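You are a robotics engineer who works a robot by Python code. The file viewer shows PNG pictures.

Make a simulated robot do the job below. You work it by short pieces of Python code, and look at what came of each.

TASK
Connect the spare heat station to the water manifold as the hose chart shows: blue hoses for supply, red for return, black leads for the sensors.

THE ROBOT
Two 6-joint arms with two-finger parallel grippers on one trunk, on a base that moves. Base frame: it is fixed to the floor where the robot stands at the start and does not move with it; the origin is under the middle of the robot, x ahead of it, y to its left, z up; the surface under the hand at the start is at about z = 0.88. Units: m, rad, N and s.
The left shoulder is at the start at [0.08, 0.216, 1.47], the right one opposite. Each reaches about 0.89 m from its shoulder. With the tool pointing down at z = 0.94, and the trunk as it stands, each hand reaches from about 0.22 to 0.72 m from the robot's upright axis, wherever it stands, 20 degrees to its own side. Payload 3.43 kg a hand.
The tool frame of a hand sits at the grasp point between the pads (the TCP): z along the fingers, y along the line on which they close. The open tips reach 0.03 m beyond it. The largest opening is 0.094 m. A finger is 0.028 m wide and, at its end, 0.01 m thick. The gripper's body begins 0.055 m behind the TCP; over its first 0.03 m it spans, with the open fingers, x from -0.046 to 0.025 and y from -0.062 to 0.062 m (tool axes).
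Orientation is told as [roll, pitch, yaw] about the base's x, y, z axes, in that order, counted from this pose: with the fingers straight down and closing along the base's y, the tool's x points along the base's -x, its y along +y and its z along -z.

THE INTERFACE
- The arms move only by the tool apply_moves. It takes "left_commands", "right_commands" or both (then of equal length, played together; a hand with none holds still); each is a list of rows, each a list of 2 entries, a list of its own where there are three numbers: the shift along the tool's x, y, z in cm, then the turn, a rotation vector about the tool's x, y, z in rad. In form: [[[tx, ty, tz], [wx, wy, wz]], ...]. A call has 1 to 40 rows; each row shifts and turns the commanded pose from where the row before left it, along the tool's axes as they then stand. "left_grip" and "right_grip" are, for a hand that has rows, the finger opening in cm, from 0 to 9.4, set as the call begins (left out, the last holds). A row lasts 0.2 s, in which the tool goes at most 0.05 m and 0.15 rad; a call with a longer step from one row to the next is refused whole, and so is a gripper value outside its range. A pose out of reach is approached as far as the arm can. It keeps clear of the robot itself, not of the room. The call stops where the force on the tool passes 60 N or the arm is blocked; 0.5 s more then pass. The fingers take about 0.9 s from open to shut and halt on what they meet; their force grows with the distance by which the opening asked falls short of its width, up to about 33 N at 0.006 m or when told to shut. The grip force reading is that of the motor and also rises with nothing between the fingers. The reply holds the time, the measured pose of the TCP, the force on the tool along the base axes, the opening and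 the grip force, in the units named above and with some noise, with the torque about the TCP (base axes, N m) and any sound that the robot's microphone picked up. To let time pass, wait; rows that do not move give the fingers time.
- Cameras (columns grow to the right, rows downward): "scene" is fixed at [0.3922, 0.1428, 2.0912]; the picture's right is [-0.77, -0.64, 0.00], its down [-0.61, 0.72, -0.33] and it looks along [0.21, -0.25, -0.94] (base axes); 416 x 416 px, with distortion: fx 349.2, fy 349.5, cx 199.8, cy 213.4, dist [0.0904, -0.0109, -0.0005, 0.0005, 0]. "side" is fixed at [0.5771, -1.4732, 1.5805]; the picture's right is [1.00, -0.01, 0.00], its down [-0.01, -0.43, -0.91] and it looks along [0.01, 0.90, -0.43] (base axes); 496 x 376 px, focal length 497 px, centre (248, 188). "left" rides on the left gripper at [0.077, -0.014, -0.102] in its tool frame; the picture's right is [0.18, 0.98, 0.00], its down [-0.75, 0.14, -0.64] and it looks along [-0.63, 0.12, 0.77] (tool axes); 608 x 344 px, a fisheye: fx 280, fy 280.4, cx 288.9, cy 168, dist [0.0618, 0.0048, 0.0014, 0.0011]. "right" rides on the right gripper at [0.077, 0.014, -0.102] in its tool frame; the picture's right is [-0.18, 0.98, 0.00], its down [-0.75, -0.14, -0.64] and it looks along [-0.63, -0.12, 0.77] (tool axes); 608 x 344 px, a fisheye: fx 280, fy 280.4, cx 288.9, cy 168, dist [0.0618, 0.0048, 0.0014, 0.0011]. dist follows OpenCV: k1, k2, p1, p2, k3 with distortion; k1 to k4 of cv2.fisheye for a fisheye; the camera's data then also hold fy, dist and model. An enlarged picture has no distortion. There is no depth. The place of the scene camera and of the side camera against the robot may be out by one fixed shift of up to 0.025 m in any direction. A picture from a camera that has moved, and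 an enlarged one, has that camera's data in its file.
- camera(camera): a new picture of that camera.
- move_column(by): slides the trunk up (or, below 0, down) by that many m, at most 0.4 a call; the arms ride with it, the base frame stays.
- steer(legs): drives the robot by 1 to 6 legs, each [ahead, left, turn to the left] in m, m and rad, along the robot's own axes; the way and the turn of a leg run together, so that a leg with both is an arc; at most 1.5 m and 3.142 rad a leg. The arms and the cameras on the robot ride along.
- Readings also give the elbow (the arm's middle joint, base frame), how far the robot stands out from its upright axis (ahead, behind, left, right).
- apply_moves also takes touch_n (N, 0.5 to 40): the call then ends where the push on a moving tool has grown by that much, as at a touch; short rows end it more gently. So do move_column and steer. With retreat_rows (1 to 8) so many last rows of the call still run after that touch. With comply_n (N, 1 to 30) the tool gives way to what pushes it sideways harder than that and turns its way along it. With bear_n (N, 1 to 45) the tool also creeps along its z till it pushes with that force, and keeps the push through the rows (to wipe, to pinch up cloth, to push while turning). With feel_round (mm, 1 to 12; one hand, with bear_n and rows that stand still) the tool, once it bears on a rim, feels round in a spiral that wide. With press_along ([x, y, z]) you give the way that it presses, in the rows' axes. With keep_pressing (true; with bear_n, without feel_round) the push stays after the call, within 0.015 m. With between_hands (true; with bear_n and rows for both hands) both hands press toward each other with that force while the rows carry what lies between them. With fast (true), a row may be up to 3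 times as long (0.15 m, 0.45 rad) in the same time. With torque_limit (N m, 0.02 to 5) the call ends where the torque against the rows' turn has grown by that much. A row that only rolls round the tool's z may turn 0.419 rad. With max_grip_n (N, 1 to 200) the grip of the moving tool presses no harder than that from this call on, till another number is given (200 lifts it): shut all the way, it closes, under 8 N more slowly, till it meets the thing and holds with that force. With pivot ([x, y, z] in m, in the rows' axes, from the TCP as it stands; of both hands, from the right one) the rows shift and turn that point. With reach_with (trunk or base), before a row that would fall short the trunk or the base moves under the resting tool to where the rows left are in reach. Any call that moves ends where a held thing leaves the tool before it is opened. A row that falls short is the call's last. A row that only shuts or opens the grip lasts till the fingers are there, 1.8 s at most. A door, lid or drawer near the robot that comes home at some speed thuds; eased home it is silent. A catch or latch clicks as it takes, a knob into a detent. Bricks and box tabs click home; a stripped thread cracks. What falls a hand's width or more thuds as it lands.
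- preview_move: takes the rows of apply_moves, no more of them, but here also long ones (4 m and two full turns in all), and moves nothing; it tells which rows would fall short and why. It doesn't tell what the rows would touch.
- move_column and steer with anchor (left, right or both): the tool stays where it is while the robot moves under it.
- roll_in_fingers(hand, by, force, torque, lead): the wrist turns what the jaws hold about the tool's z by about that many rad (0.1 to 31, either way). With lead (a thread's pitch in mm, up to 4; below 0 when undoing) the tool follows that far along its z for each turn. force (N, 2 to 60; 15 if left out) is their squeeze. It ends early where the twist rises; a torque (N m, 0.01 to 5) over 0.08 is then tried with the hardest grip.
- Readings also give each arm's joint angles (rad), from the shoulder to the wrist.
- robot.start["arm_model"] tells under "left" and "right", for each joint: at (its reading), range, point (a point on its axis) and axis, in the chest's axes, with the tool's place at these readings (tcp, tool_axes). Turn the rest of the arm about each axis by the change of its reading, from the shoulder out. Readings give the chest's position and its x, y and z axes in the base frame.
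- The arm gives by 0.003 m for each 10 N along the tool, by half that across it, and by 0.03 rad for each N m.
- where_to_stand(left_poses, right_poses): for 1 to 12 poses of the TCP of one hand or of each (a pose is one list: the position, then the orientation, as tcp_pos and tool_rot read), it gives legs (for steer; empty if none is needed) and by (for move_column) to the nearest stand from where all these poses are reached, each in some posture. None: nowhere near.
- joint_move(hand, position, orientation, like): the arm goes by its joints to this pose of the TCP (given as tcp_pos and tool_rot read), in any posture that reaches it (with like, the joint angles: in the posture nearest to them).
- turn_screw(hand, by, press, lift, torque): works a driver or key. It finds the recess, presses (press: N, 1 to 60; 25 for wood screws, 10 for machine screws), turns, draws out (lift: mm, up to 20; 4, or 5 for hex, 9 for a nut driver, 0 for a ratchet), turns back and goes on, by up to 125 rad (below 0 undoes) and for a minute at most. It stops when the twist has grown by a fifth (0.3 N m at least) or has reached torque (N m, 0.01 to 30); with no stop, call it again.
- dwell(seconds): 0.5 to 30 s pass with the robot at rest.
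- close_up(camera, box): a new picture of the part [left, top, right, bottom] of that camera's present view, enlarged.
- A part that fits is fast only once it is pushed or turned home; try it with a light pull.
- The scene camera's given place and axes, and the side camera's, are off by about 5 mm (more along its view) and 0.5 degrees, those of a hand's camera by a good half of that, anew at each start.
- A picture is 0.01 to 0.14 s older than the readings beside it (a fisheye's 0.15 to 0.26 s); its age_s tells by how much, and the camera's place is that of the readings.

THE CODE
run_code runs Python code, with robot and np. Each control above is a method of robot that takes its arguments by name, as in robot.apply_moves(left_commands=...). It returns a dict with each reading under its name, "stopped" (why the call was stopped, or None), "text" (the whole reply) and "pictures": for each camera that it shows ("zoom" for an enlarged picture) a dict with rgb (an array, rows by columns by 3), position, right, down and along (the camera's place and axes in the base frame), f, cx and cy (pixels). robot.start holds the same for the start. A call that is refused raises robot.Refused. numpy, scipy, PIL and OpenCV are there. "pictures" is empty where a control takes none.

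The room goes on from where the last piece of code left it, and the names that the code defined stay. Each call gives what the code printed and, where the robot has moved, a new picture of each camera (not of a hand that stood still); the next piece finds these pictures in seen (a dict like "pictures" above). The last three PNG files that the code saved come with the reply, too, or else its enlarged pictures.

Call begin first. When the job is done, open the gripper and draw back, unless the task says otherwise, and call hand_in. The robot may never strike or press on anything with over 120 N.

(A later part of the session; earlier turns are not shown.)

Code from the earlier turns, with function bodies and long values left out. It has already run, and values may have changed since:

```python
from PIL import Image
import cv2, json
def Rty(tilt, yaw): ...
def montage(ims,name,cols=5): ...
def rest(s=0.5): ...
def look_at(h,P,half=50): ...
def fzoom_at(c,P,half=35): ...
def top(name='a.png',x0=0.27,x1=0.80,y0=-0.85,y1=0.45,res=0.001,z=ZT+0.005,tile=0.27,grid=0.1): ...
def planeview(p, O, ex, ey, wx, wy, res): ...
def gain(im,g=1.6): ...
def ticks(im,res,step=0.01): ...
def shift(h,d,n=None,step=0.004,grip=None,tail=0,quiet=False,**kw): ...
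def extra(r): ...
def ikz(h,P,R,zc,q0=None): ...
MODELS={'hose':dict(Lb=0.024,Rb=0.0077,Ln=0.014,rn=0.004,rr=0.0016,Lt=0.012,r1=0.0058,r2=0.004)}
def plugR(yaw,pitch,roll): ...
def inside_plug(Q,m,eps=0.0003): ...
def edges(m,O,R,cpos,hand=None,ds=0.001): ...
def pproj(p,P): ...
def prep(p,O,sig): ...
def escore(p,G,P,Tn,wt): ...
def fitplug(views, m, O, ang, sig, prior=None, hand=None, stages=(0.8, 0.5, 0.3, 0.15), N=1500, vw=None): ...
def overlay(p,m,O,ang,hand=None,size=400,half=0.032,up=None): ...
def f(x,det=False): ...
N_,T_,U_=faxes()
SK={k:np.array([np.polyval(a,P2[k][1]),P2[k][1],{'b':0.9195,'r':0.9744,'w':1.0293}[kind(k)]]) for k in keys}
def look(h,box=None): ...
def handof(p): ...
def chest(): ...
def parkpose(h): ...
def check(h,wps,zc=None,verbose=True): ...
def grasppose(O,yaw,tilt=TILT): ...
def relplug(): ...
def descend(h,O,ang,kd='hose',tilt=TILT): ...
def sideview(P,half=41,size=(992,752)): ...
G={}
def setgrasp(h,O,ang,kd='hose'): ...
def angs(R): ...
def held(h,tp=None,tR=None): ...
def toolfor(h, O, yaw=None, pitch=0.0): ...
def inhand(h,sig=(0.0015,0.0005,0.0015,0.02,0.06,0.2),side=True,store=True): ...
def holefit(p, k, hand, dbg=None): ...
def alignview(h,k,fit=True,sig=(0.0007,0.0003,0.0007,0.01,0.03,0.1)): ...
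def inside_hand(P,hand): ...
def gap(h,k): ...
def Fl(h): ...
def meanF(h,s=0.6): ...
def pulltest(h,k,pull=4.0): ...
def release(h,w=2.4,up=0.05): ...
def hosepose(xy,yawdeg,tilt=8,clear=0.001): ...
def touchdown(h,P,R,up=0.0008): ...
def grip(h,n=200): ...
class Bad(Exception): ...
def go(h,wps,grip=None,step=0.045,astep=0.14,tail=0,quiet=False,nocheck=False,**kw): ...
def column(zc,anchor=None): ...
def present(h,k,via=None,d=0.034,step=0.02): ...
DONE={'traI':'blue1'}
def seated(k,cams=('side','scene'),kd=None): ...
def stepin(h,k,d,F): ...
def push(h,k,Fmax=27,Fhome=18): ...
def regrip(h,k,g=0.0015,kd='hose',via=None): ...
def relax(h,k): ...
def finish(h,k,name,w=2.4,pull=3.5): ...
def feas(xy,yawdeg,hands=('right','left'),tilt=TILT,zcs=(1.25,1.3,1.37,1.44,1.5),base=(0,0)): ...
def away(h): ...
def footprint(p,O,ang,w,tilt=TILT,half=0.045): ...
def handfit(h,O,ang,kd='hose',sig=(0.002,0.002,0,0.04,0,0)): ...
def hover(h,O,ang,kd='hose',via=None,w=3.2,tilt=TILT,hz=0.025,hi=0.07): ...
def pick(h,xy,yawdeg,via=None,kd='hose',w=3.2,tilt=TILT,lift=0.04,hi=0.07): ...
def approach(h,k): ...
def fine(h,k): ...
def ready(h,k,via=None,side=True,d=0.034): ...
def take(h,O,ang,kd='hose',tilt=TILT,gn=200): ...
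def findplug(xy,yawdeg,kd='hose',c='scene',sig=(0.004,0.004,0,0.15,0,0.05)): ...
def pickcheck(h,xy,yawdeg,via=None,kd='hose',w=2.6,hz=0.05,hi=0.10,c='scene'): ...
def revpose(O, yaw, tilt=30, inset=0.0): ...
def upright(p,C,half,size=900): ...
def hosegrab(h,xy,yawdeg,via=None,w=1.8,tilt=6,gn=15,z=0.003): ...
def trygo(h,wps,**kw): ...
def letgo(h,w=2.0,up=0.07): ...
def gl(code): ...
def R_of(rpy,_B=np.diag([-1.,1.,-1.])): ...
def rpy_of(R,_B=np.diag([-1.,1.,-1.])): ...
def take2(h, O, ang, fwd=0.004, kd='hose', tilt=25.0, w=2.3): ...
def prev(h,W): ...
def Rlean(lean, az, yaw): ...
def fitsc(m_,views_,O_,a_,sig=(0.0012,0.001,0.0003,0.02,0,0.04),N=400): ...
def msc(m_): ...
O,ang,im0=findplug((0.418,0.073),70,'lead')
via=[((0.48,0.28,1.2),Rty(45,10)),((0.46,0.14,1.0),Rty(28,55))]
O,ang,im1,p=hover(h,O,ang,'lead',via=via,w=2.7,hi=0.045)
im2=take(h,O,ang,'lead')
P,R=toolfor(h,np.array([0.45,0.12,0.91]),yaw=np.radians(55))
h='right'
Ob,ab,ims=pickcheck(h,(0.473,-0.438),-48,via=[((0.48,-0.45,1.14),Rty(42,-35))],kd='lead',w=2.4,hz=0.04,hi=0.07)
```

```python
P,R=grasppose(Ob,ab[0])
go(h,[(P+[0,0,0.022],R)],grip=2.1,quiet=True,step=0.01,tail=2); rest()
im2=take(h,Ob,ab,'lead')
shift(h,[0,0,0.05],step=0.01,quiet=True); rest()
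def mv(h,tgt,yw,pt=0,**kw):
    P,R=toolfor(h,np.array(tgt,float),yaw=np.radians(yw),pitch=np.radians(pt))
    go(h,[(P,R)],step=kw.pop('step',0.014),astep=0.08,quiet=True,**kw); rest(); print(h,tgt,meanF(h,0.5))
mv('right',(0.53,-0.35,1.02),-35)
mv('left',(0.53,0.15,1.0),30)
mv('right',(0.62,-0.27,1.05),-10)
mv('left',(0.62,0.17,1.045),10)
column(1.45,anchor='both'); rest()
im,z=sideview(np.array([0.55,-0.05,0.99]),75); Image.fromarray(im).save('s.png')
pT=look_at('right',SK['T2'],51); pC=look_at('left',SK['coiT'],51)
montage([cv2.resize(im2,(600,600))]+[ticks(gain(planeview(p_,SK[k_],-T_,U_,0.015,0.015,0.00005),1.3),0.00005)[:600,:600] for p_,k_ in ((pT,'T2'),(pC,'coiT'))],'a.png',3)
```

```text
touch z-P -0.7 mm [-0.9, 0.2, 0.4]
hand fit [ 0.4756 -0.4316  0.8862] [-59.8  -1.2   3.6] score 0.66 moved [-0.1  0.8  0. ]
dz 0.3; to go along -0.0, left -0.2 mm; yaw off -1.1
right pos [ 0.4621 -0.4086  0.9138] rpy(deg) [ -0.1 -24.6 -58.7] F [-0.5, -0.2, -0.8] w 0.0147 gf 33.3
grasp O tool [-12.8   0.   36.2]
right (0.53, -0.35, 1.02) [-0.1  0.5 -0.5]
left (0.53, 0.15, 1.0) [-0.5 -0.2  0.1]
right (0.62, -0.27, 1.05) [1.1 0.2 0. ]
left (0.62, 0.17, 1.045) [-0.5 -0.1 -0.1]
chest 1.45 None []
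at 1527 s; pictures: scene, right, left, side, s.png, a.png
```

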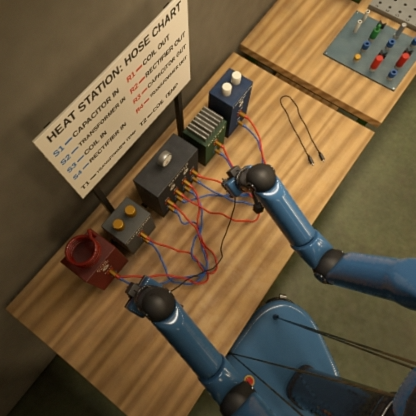

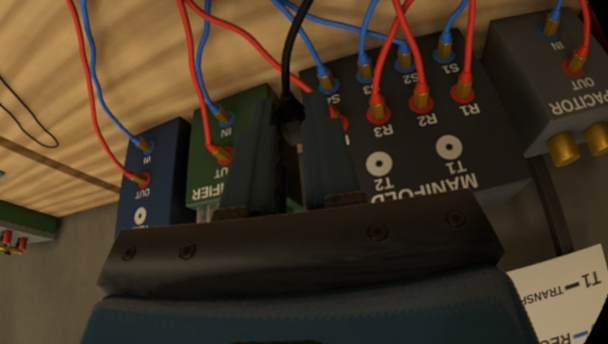

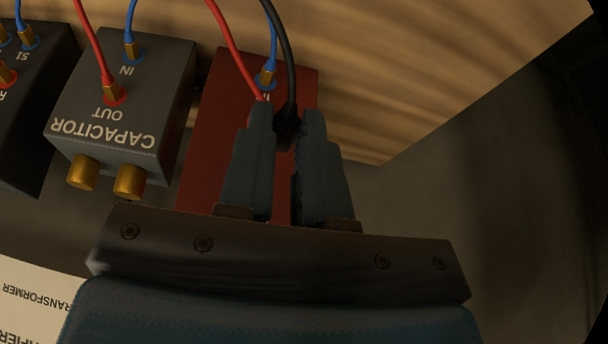

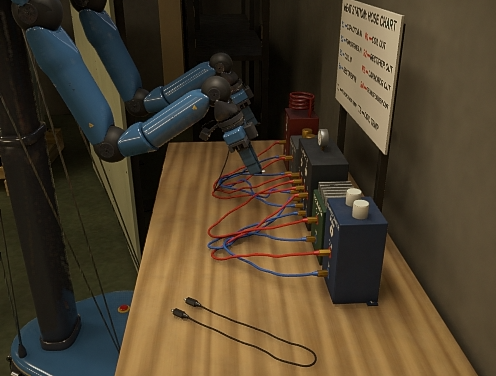

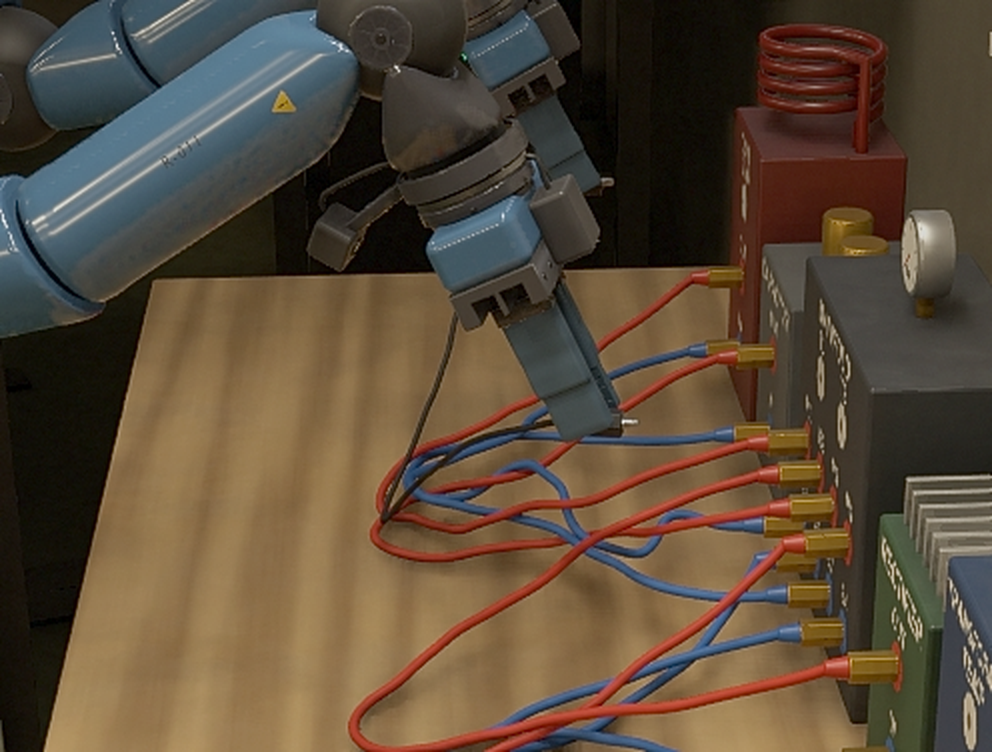

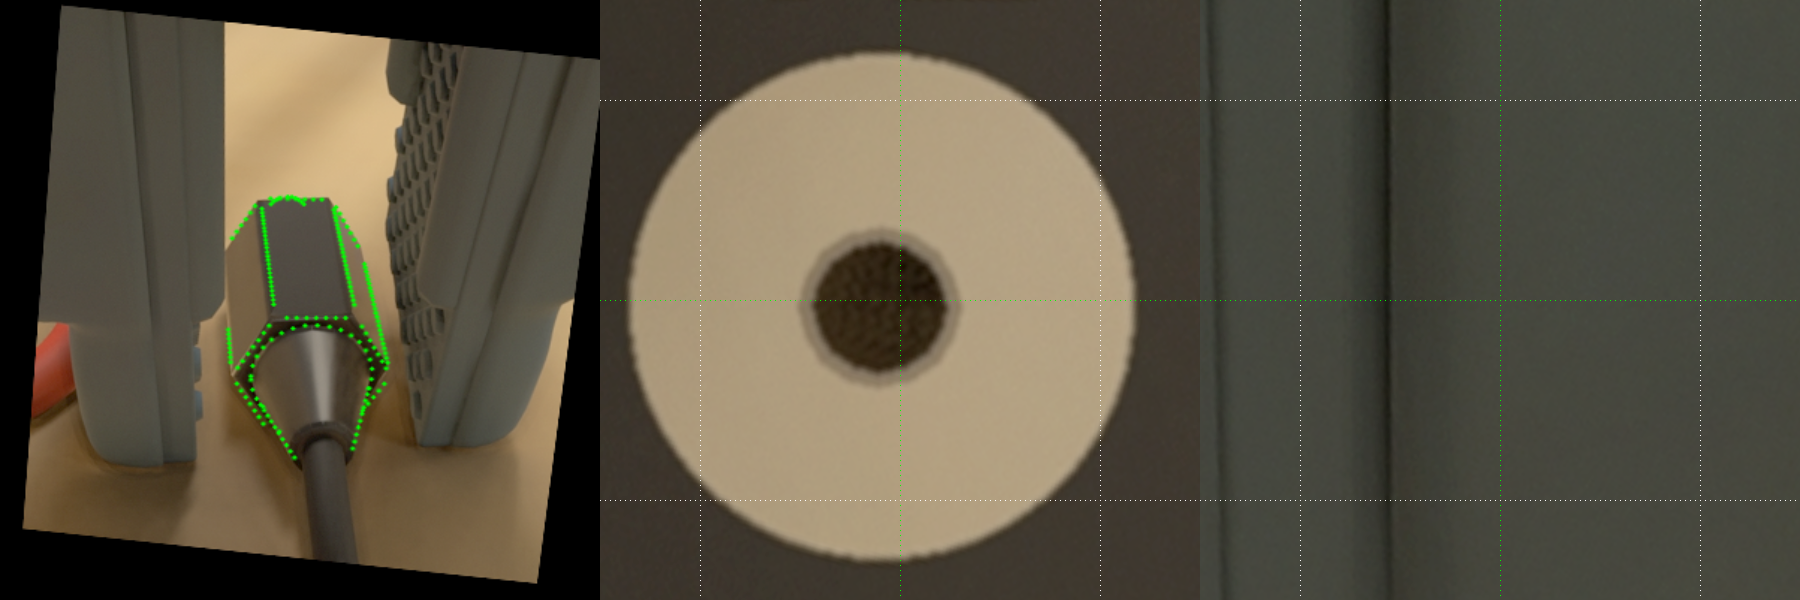

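```python
RH_W=(0.0040,0.0033); MODELS['lead']['rn']=0.0027
h='right'
ims=ready(h,'T2',d=0.030); print(meanF(h))
montage([cv2.resize(gain(i,1.3),(480,480)) for i in ims],'a.png',4)
```

```text
right pos [ 0.6851 -0.2267  1.0546] rpy(deg) [  0.  -25.8   2.7] F [-0.1, -0.3, -0.1] w 0.0147 gf 33.1
guess score 0.00 O tool [-12.8   0.   36.2] tip tool [-21.8  -0.   40.6] ang [2.7 0.  3.7] tip [ 0.7229 -0.2245  1.0286]
hand score 0.61 O tool [-13.6   0.1  37.3] tip tool [-22.6   0.1  41.8] ang [ 2.5 -0.5 -4.1] tip [ 0.7242 -0.2243  1.0278]
side score 0.69 O tool [-12.8   0.1  35.7] tip tool [-21.8   0.1  40. ] ang [ 2.5  0.5 -4.6] tip [ 0.7227 -0.2244  1.0291]
front face ahead of TCP 28.5 mm
 hole score 0.81 vis 0.15 off map (left 0.9, up -0.3); tip->hole: ahead 18.8 left 1.2 up 1.2 mm; yaw -0.5 pitch -0.5
 hole score 0.78 vis 0.17 off map (left 1.1, up -0.8); tip->hole: ahead 4.1 left 0.4 up -0.3 mm; yaw -0.5 pitch -0.5
[-0.5  0.1  0.2]
at 1532 s; pictures: scene, right, side, a.png
```

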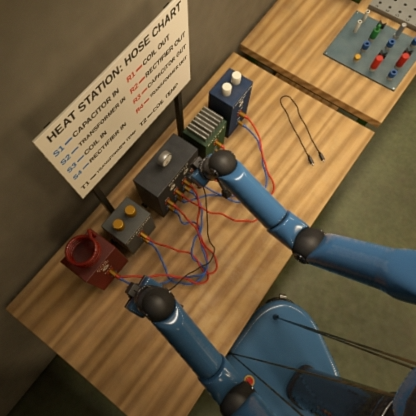

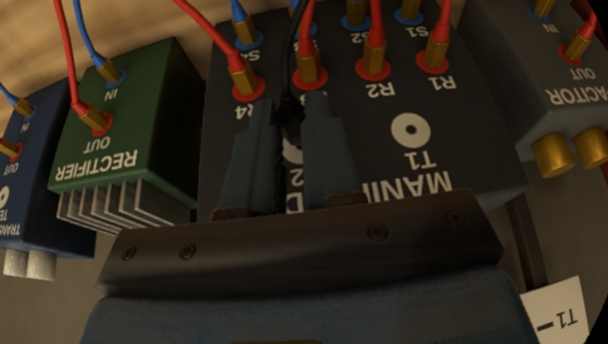

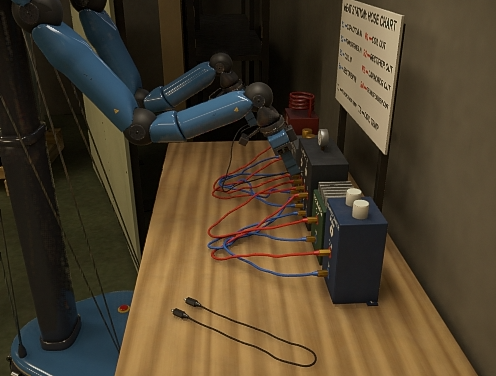

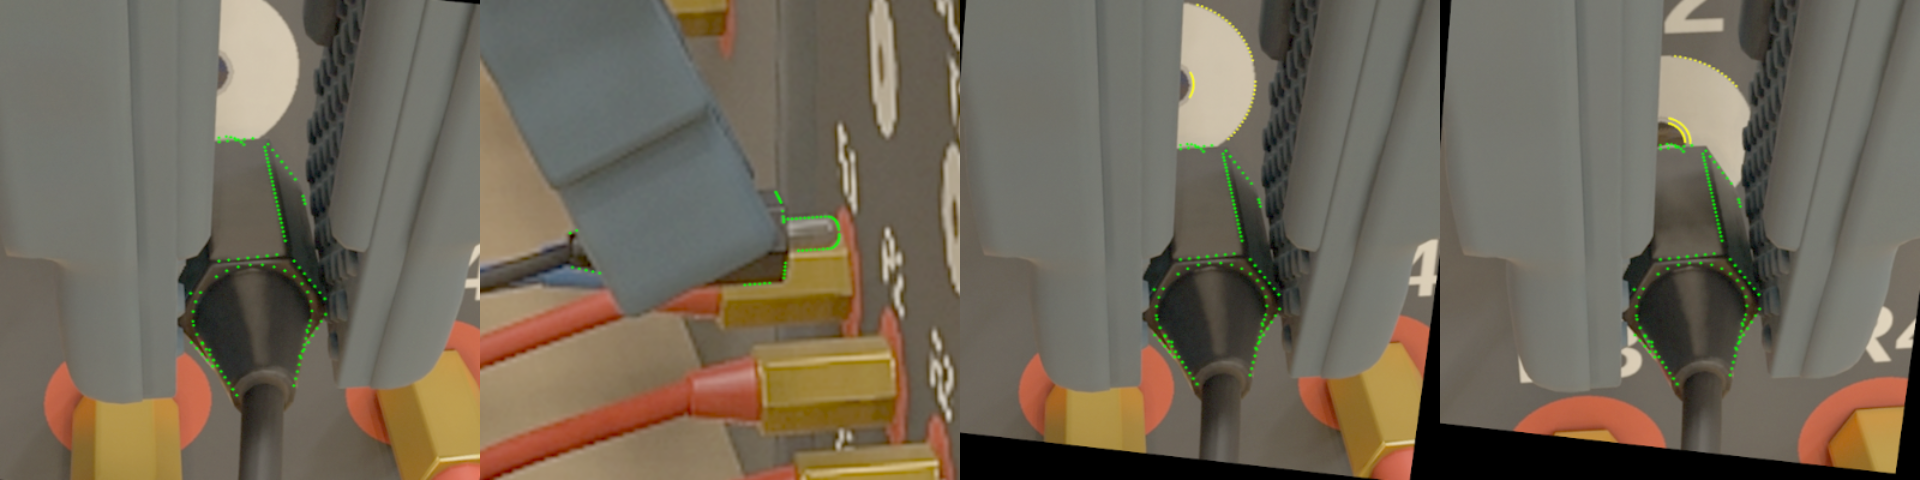

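```python
def pushlead(h,k,Fhome=12,Fmax=20):
    m=MODELS['lead']; d=gap(h,k)/1000-(m['Ln']-0.004)
    r=shift(h,d*N_,step=0.0015,touch_n=6,quiet=True); e1=extra(r); F=meanF(h,0.5); print('  in: gap %.1f'%gap(h,k),F,e1 or '')
    if gap(h,k)>m['Ln']*1000-1.8 and F[0]<-4: raise Bad('pin did not enter')
    snap=any('heard' in l for l in e1)
    for i in range(14):
        if (snap and F[0]<-Fhome) or F[0]<-Fmax: break
        F,s=stepin(h,k,0.002,F); snap|=s
    return snap
print(pushlead(h,'T2'))
p=look_at(h,SK['T2']-0.01*N_,51); z=fzoom_at('side',SK['T2']-0.01*N_,41)
montage([cv2.resize(gain(p['rgb'][::-1,::-1],1.4),(600,600)),cv2.resize(gain(z['rgb'],1.5),(790,600))[:,95:695]],'a.png',2)
```

```text
in: gap 8.1 [-2.6  1.1 -1.1] 
  push: gap 6.0 [-4.8  0.7 -2.2] 
  push: gap 4.9 [-6.5 -0.2 -2.1] 
  push: gap 3.1 [-8.8  1.6 -2.3] 
  push: gap 4.8 [-10.5   0.1  -0.6] 
  push: gap -1.1 [-8.   0.2 -1.2] ['heard: snap']
  push: gap -1.1 [-11.1   0.5  -1.3] 
  push: gap -1.1 [-13.6   0.9  -1. ] 
True
at 1542 s; pictures: scene, right, side, a.png
```

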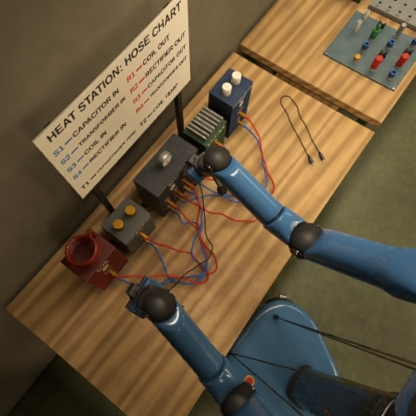

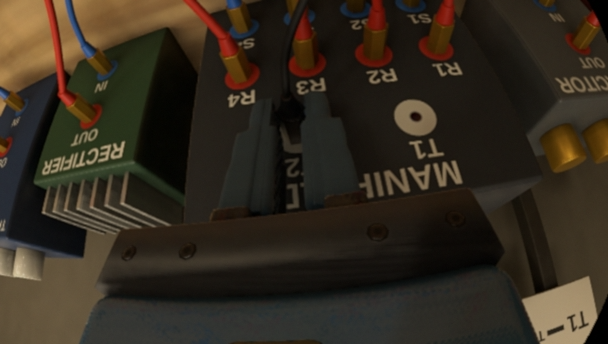

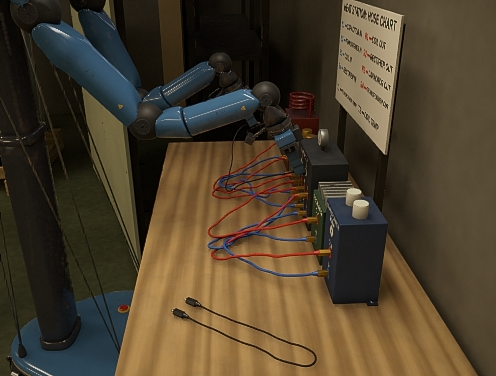

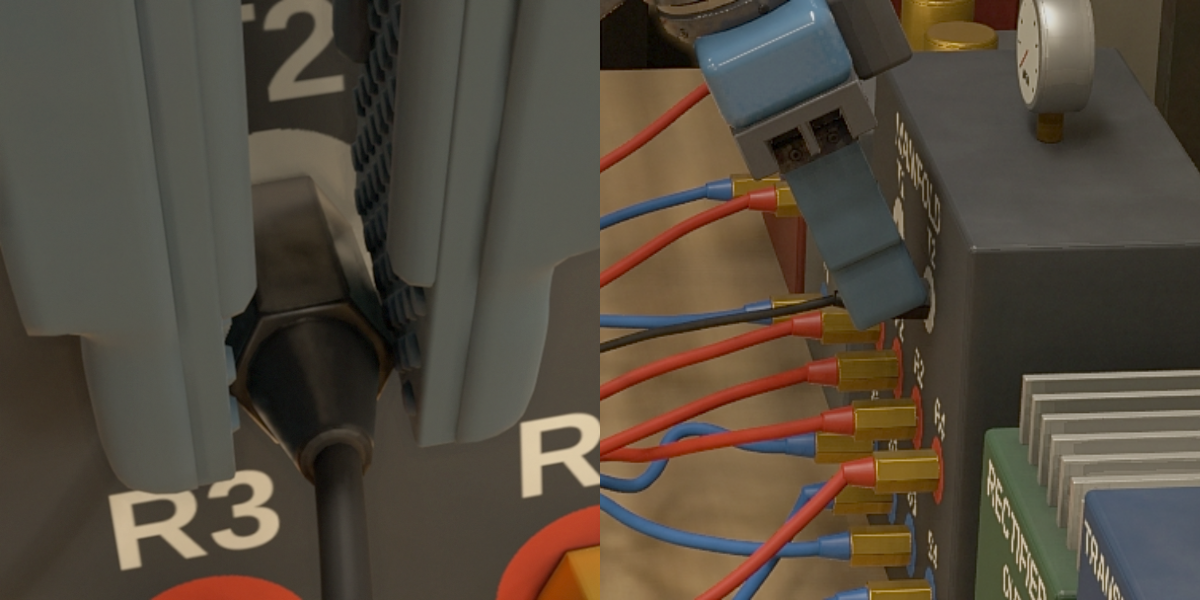

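```python
F=Fl(h); F,s_=stepin(h,'T2',0.002,F)
ok=pulltest(h,'T2',3.0); print(ok); assert ok
release(h,2.4); rest(); DONE['T2']='black 1'
away(h)
ims0=seated('T2')
h='left'
ims=ready(h,'coiT',d=0.030); print(meanF(h))
montage([cv2.resize(gain(i,1.3),(480,480)) for i in ims0+ims],'a.png',3)
```

```text
push: gap -1.2 [-19.4   1.4  -1.4] 
  pull: gap -1.2 [-9.1  1.  -1.1]
  pull: gap -1.2 [-1.9 -0.  -2.2]
  pull: gap -1.2 [ 3.3  1.2 -2. ]
  relaxed: gap -1.2 [ 1.8 -1.1 -1.8]
True
right pos [ 0.6853 -0.2256  1.1072] rpy(deg) [ -0.1 -25.9   2.6] F [0.0, 0.0, 0.2] w 0.0234 gf 0.0 | err mm [ 1.7 -0.2  0. ]
T2 side gap -0.1 pitch -0.1 sc 0.48 | scene gap -0.6 pitch 0.6 sc 0.53
left pos [0.6667 0.1683 1.0542] rpy(deg) [ -0.6 -27.8   3.3] F [0.1, 0.2, -0.3] w 0.0144 gf 33.4
guess score 0.00 O tool [-11.3   0.   34.4] tip tool [-20.2   0.   39. ] ang [3.  0.1 0.2] tip [0.7021 0.1702 1.0292]
hand score 0.60 O tool [-12.7  -1.2  35.5] tip tool [-21.6  -1.2  40. ] ang [3.  1.1 0. ] tip [0.7039 0.1691 1.029 ]
side score 0.73 O tool [-13.   -1.1  37.1] tip tool [-22.2  -1.2  41.1] ang [3.  4.6 0.7] tip [0.7049 0.1692 1.0284]
front face ahead of TCP 27.8 mm
 hole score 0.69 vis 0.23 off map (left 0.5, up 0.6); tip->hole: ahead 18.4 left 1.0 up 0.9 mm; yaw -0.0 pitch 1.1
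 hole score 0.77 vis 0.16 off map (left 1.1, up -0.1); tip->hole: ahead 4.4 left 0.9 up -0.3 mm; yaw 0.1 pitch 1.1
 hole score 0.75 vis 0.16 off map (left -0.5, up -0.5); tip->hole: ahead 4.7 left -0.0 up 0.2 mm; yaw 0.0 pitch 1.1
[-1.5 -0.9  0.4]
at 1562 s; pictures: scene, right, left, side, a.png
```

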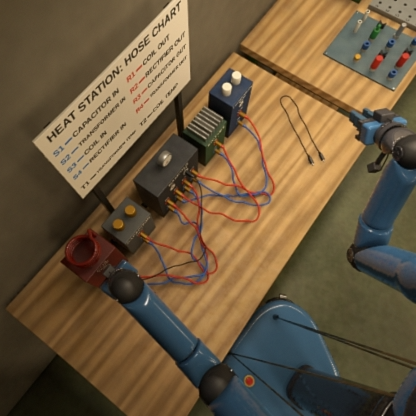

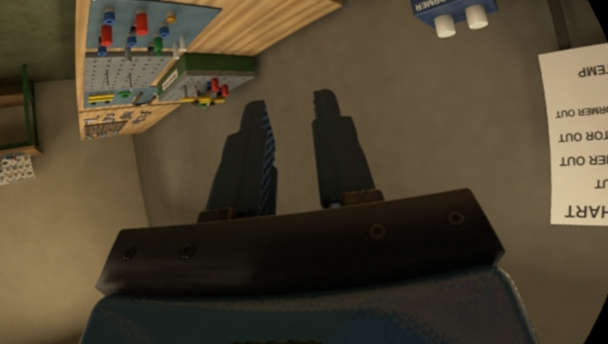

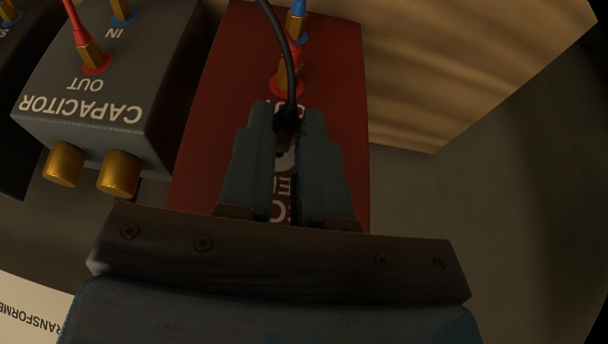

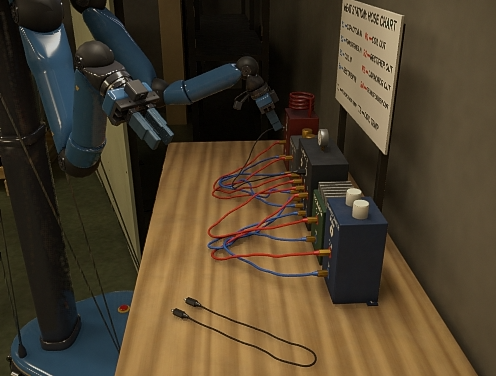

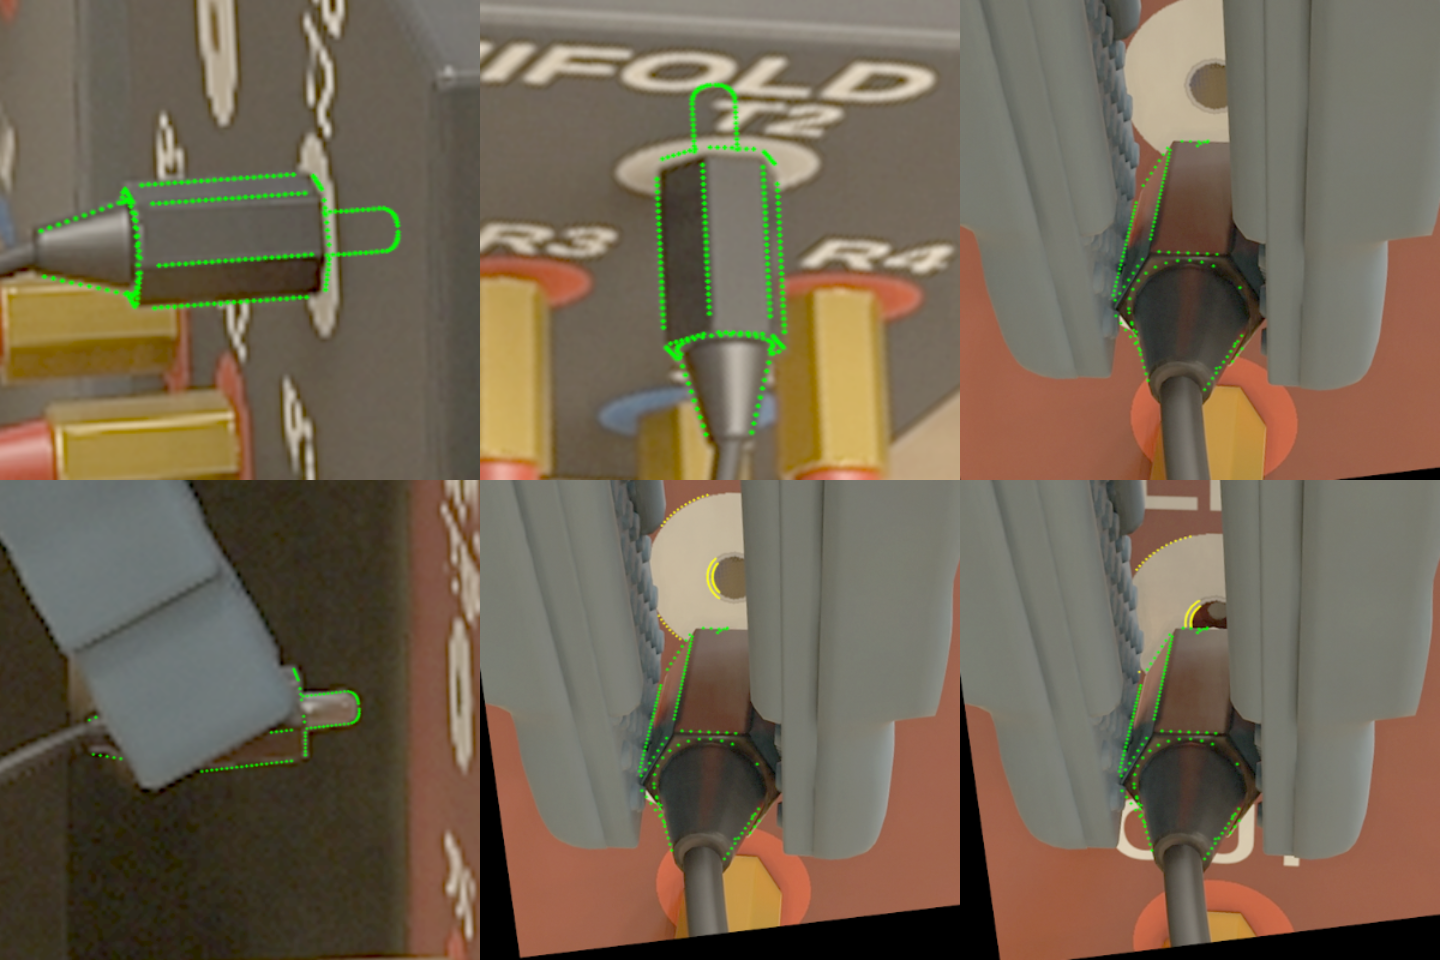

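```python
def refit2(h,sig=(0.001,0.0005,0.001,0.012,0.04,0.08)):
    m=MODELS[G[h]['kd']]; O,ang=held(h); p=look_at(h,O+plugR(*ang)@[-0.008,0,0],51); O,ang=held(h,p['tp'],p['tR']); hd=handof(p)
    z=fzoom_at('side',O,41)
    O2,a2,s2=fitplug([z],m,O,ang,(0.002,0.0001,0.002,0.001,0.05,0.05),hand=hd,stages=(0.8,0.5,0.3))
    O1,a1,s1=fitplug([p],m,O,(ang[0],0.5*(a2[1]+ang[1]),ang[2]),(0.0012,0.0006,0.0012,0.012,0.01,0.06),hand=hd,stages=(0.5,0.3,0.2,0.12),N=2500)
    print('side',np.degrees(a2).round(1),round(s2,2),'hand',np.degrees(a1).round(1),round(s1,2),(p['tR'].T@(O1-p['tp'])*1000).round(1),(p['tR'].T@(O2-p['tp'])*1000).round(1))
    G[h].update(O=p['tR'].T@(O1-p['tp']),R=p['tR'].T@plugR(*a1))
    return [overlay(p,m,O1,a1,hd,size=600,half=0.022),overlay(z,m,O2,a2,hd,size=600,half=0.03)]
shift(h,-0.006*N_,step=0.003,quiet=True); rest()
ims=refit2(h)
O_,a_=held(h); P,R=toolfor(h,O_); go(h,[(P,R)],astep=0.02,quiet=True); rest()
ims+=approach(h,'coiT')[1:]
montage([cv2.resize(gain(i,1.4),(600,600)) for i in ims],'a.png',3)
```

```text
side [ 3.   4.3 -1.3] 0.66 hand [ 3.3  2.  -1.6] 0.68 [-12.7  -1.3  35.5] [-13.3  -1.1  36. ]
 hole score 0.70 vis 0.21 off map (left 0.6, up -0.1); tip->hole: ahead 11.1 left 0.1 up -0.1 mm; yaw -0.2 pitch -0.3
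 hole score 0.74 vis 0.15 off map (left -0.2, up -1.0); tip->hole: ahead 3.8 left 0.3 up -0.6 mm; yaw -0.2 pitch -0.3
at 1566 s; pictures: scene, side, a.png
```

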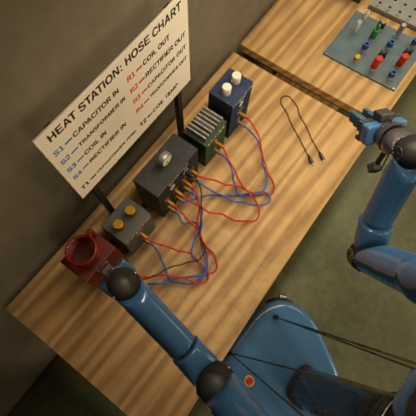

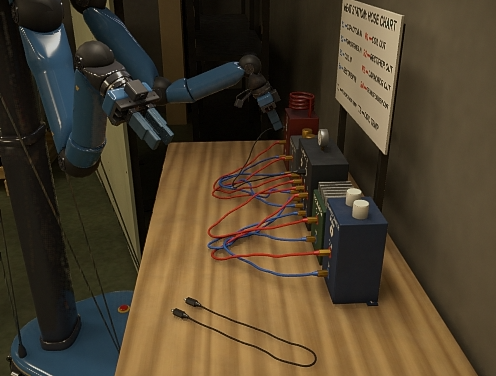

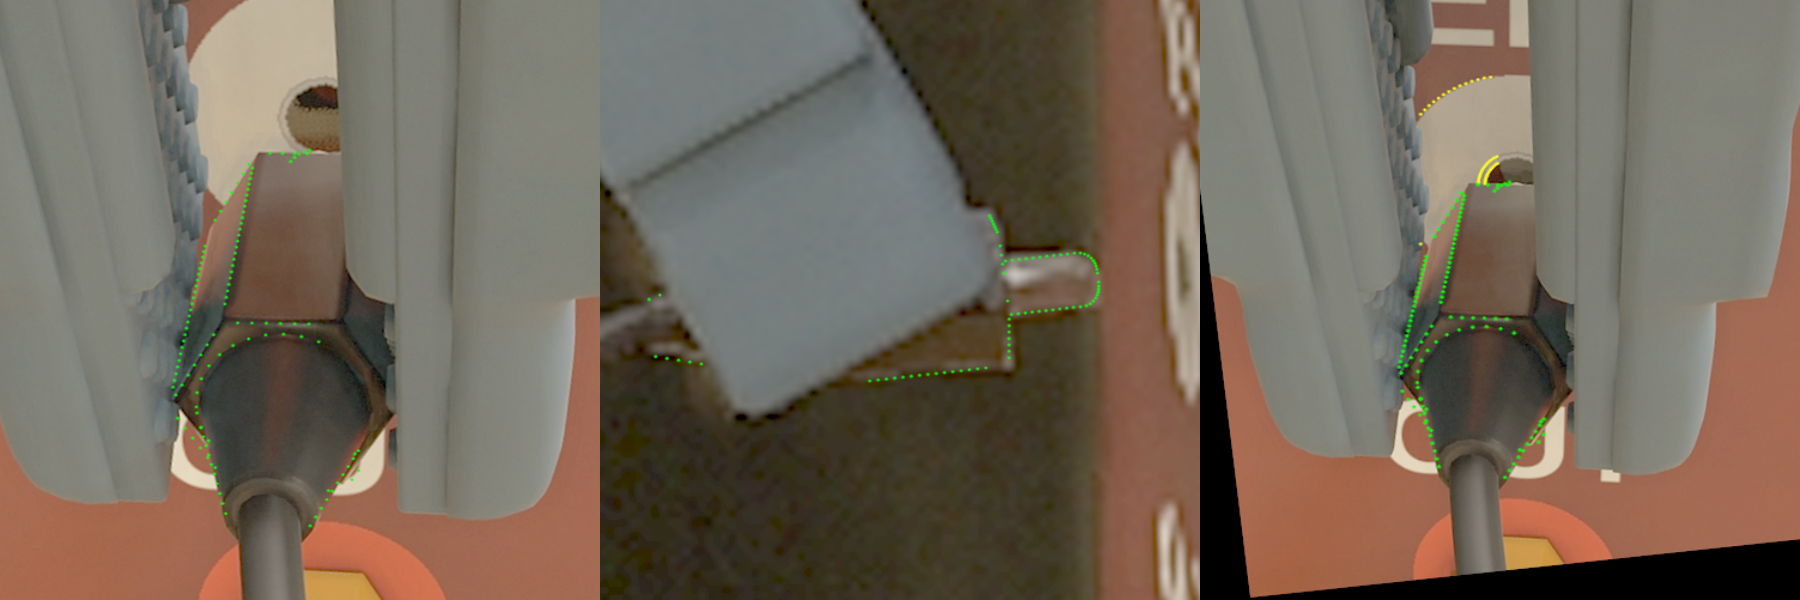

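```python
def finishlead(h,k,name):
    if not pushlead(h,k,Fhome=15,Fmax=20): raise Bad('no snap')
    if not pulltest(h,k,3.0): raise Bad('pull test failed')
    release(h,2.4); rest(); DONE[k]=name
    p=look_at(h,SK[k]-0.012*N_,70); return cv2.resize(gain(p['rgb'][::-1,::-1]),(400,400))
im=finishlead(h,'coiT','black 1')
away(h)
ims=seated('coiT'); seated('T2')
montage([im]+[cv2.resize(gain(i,1.3),(400,400)) for i in ims],'a.png',3)
top('t.png',0.28,0.80,-0.85,0.30)
```

```text
in: gap 7.3 [-5.3  0.1 -1.7] 
  push: gap 6.8 [-6.2  0.1 -1.7] 
  push: gap 5.8 [-8.7 -0.   0.5] 
  push: gap 5.9 [-10.2   0.    0.1] 
  push: gap 0.7 [-7.7  0.7  0.9] ['heard: snap']
  push: gap 0.4 [-10.9   0.4   0.7] 
  push: gap 0.4 [-12.4  -0.4   0.7] 
  push: gap 1.0 [-17.7  -0.3   0.3] 
  pull: gap 1.0 [-10.4  -0.6   1.3]
  pull: gap 0.6 [-0.4  0.5  0.3]
  pull: gap 0.6 [ 2.9 -0.2 -1.1]
  relaxed: gap 0.7 [2.  1.6 2. ]
left pos [0.6638 0.169  1.1047] rpy(deg) [  0.2 -25.7   2.6] F [1.1, -0.1, 0.1] w 0.0232 gf 0.0 | err mm [-0.9  0.8 -0.5]
coiT side gap 0.4 pitch 2.4 sc 0.50 | scene gap 1.1 pitch -2.5 sc 0.62
T2 side gap 0.3 pitch 2.7 sc 0.46 | scene gap -0.3 pitch -1.3 sc 0.53
at 1591 s; pictures: scene, left, side, a.png, t.png
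```

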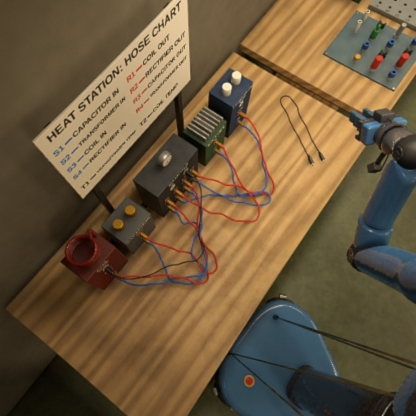

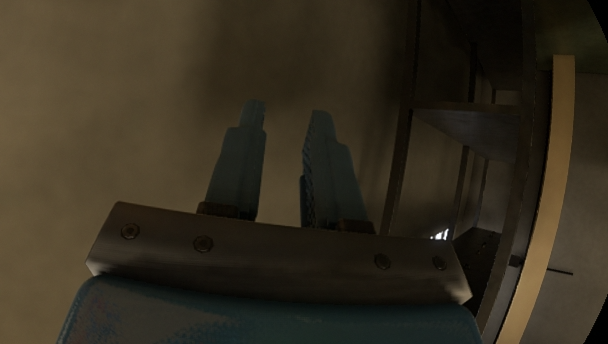

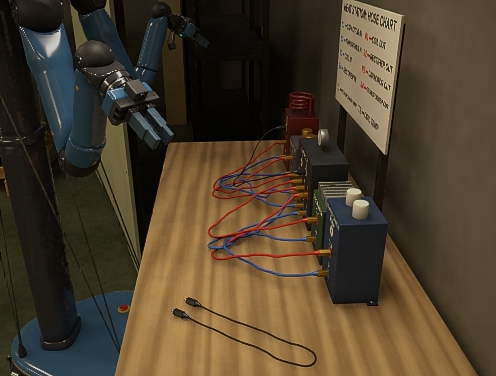

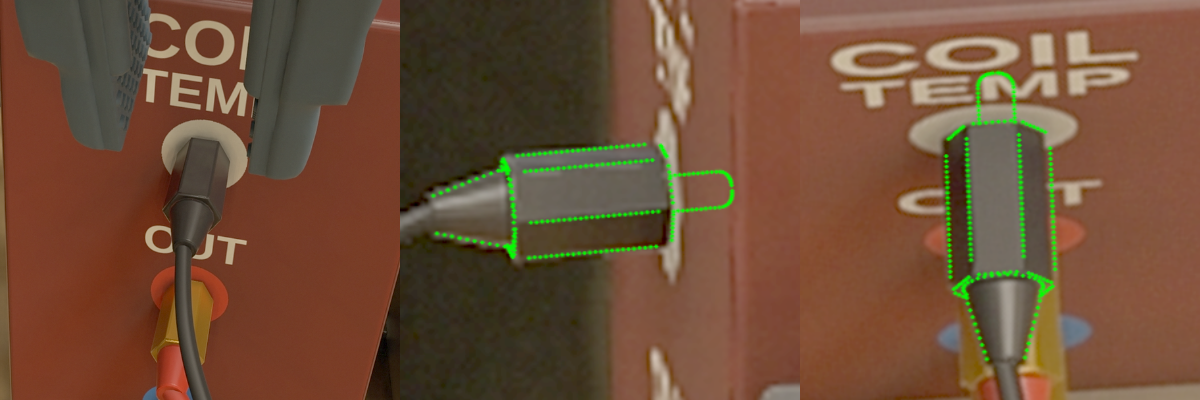

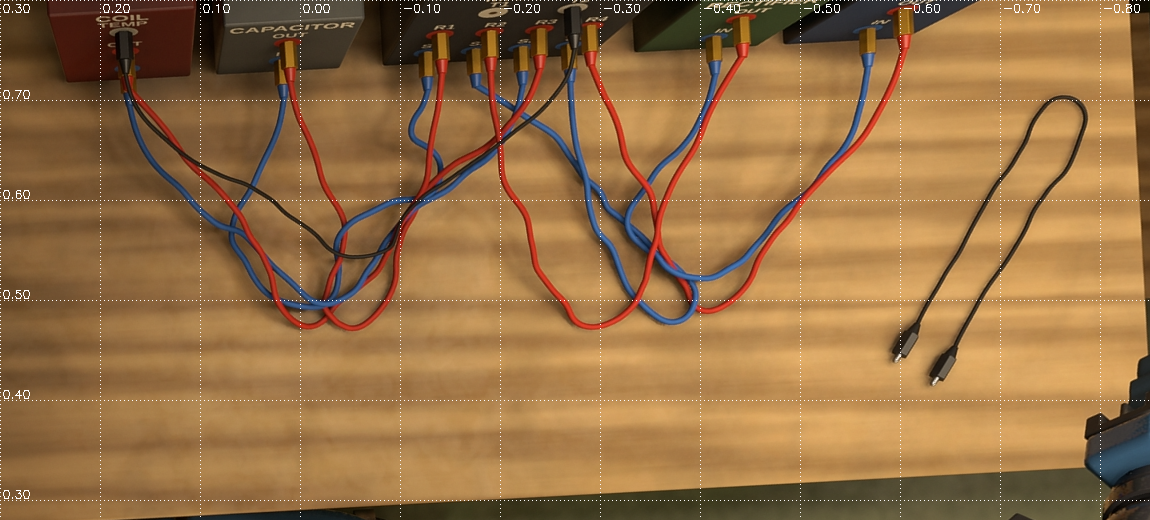

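```python
h='right'
column(1.47); rest()
Od,ad,id_=findplug((0.434,-0.644),146,'lead')
ud=plugR(ad[0],0,0)[:,0]; Cd=Od-0.011*ud
Pd,Rd=hosepose(Cd[:2],np.degrees(ad[0])-180,tilt=8,clear=0.0007)
def revtool(xy,head,dz=0.004,tilt=8):
    P_,R_=hosepose(xy,head-180,tilt=tilt,clear=0.0007); return P_+[0,0,dz],R_
Wp=[((0.45,-0.60,1.15),Rty(40,-35)),(Pd+[0,0,0.07],Rd),(Pd+[0,0,0.025],Rd)]
Wc=[revtool((0.395,-0.60),125,0.008),revtool((0.375,-0.52),100,0.015),revtool((0.375,-0.40),85,0.02),revtool((0.38,-0.27),78,0.02),revtool((0.39,-0.15),72,0.02),revtool((0.405,-0.05),68,0.015),revtool((0.42,0.04),65,0.004)]
check(h,Wp+[(Pd,Rd)]+Wc,zc=1.47); check(h,Wp+[(Pd,Rd)]+Wc,zc=1.50); prev(h,Wp+[(Pd,Rd)]+Wc)
```

```text
chest 1.4682 None []
plug [ 0.423  -0.6359  0.8865] [148.    0.    0.9] score 0.64
check right err 0.000 margin (np.float64(0.15), 5) elbow z 1.17 end q [-0.68  0.28  0.    1.37 -0.06 -1.77  2.68]
check right err 0.000 margin (np.float64(0.24), 5) elbow z 1.20 end q [-0.68  0.28  0.    1.26 -0.06 -1.67  2.68]
right every row is in reach
at 1592 s; pictures: scene, right, left, side, 2617_zoom.png
```

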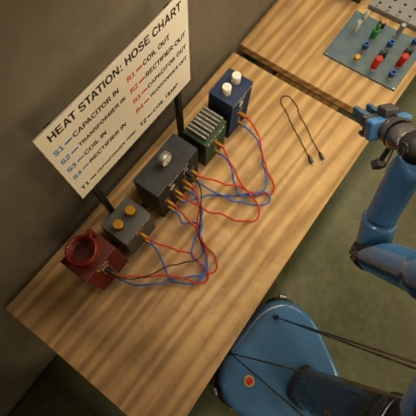

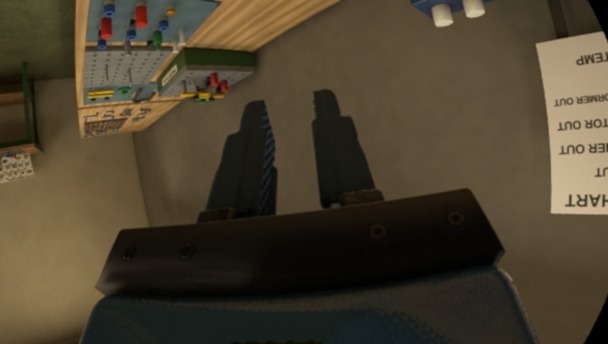

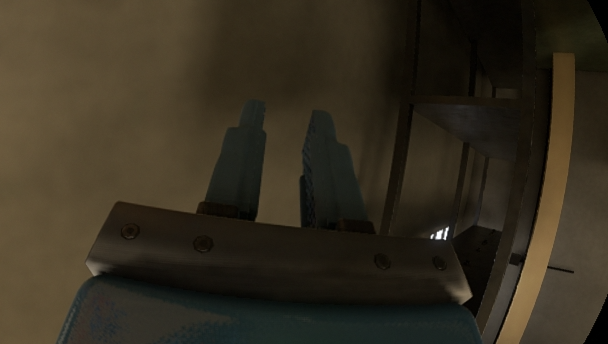

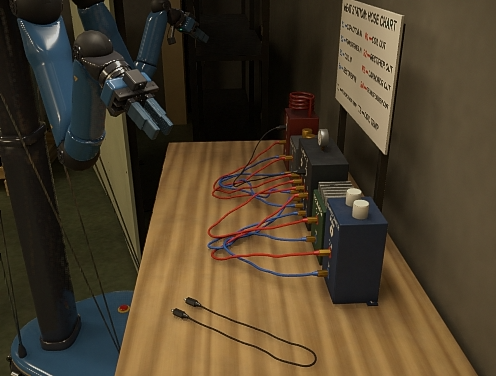

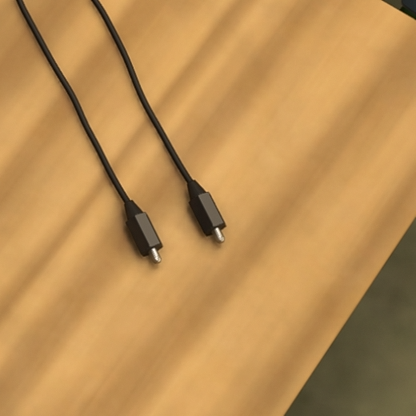

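```python
go(h,Wp,grip=2.6,quiet=True,step=0.035); rest()
Od,ad,im1,p=handfit(h,Od,ad,'lead',sig=(0.0025,0.0025,0,0.05,0,0))
ud=plugR(ad[0],0,0)[:,0]; Cd=Od-0.011*ud
Pd,Rd=hosepose(Cd[:2],np.degrees(ad[0])-180,tilt=8,clear=0.0007)
dz=touchdown(h,Pd,Rd); assert dz<0.0025
w=grip(h,25); assert 0.012<w<0.016
shift(h,[0,0,0.005],n=1,quiet=True)
ims=[]
for w_ in Wc[:3]:
    go(h,[w_],step=0.01,astep=0.07,touch_n=5,quiet=True); rest()
    ims.append(sideview(np.array([0.5,-0.62,0.9]),85,size=(640,485))[0])
montage(ims,'s.png',3)
```

```text
hand fit [ 0.4243 -0.6343  0.8869] [148.1   3.3  -3.3] score 0.64 moved [1.3 1.7 0.4]
touch z-P -0.9 mm
right pos [ 0.4296 -0.64    0.9125] rpy(deg) [  0.3  -8.  -31.9] F [-0.2, 0.2, 0.2] w 0.0148 gf 23.7
at 1616 s; pictures: scene, right, side, s.png
```

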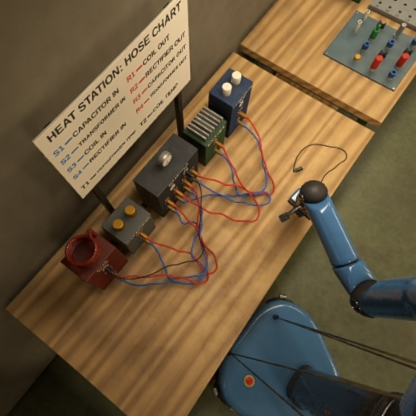

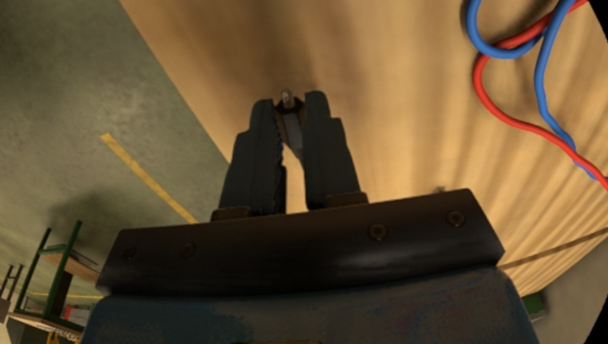

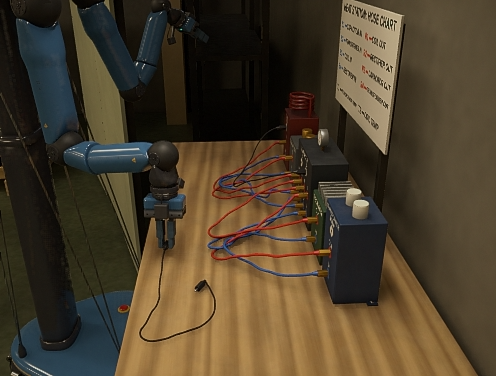

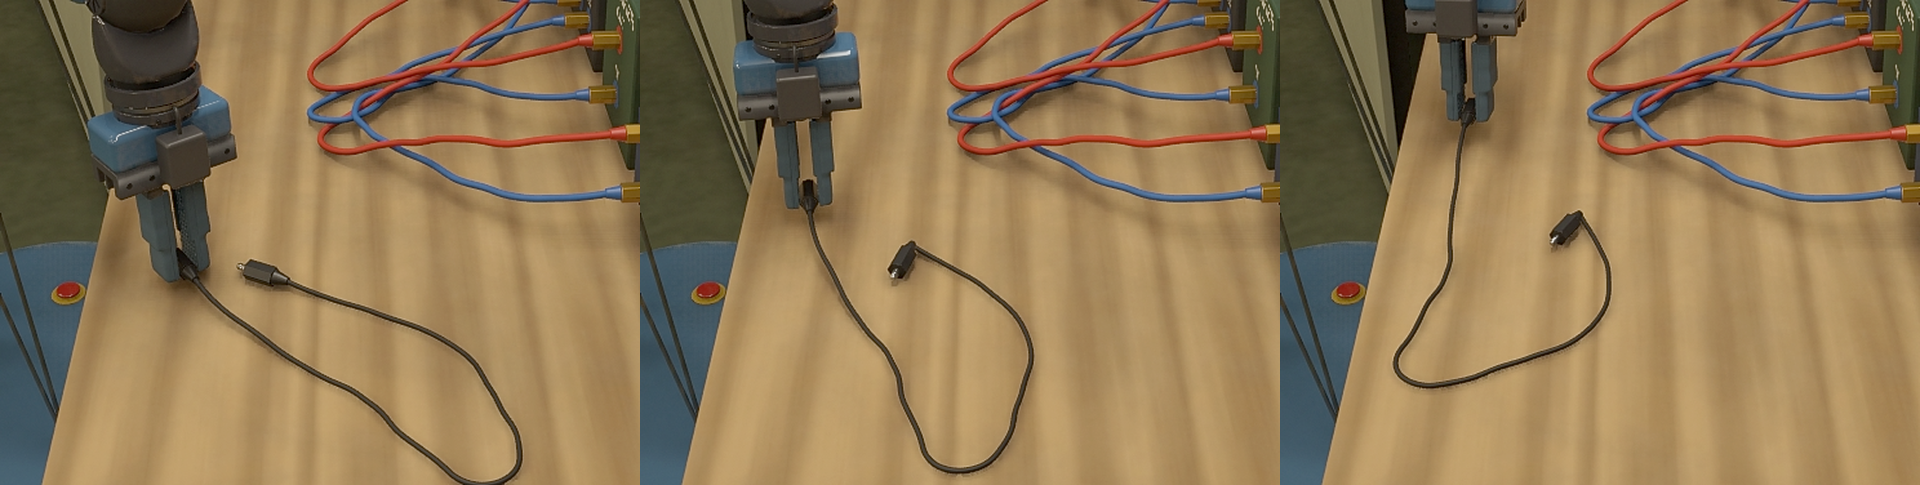

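```python
ims=[]
for w_ in Wc[3:]:
    go(h,[w_],step=0.012,astep=0.07,touch_n=5,quiet=True); rest()
    ims.append(sideview(np.array([0.42,-0.42,0.9]),85,size=(800,606))[0])
montage(ims,'s.png',2)
top('t.png',0.2,0.70,-0.85,0.15,res=0.0009)
```

```text
at 1638 s; pictures: scene, right, side, s.png, t.png
```

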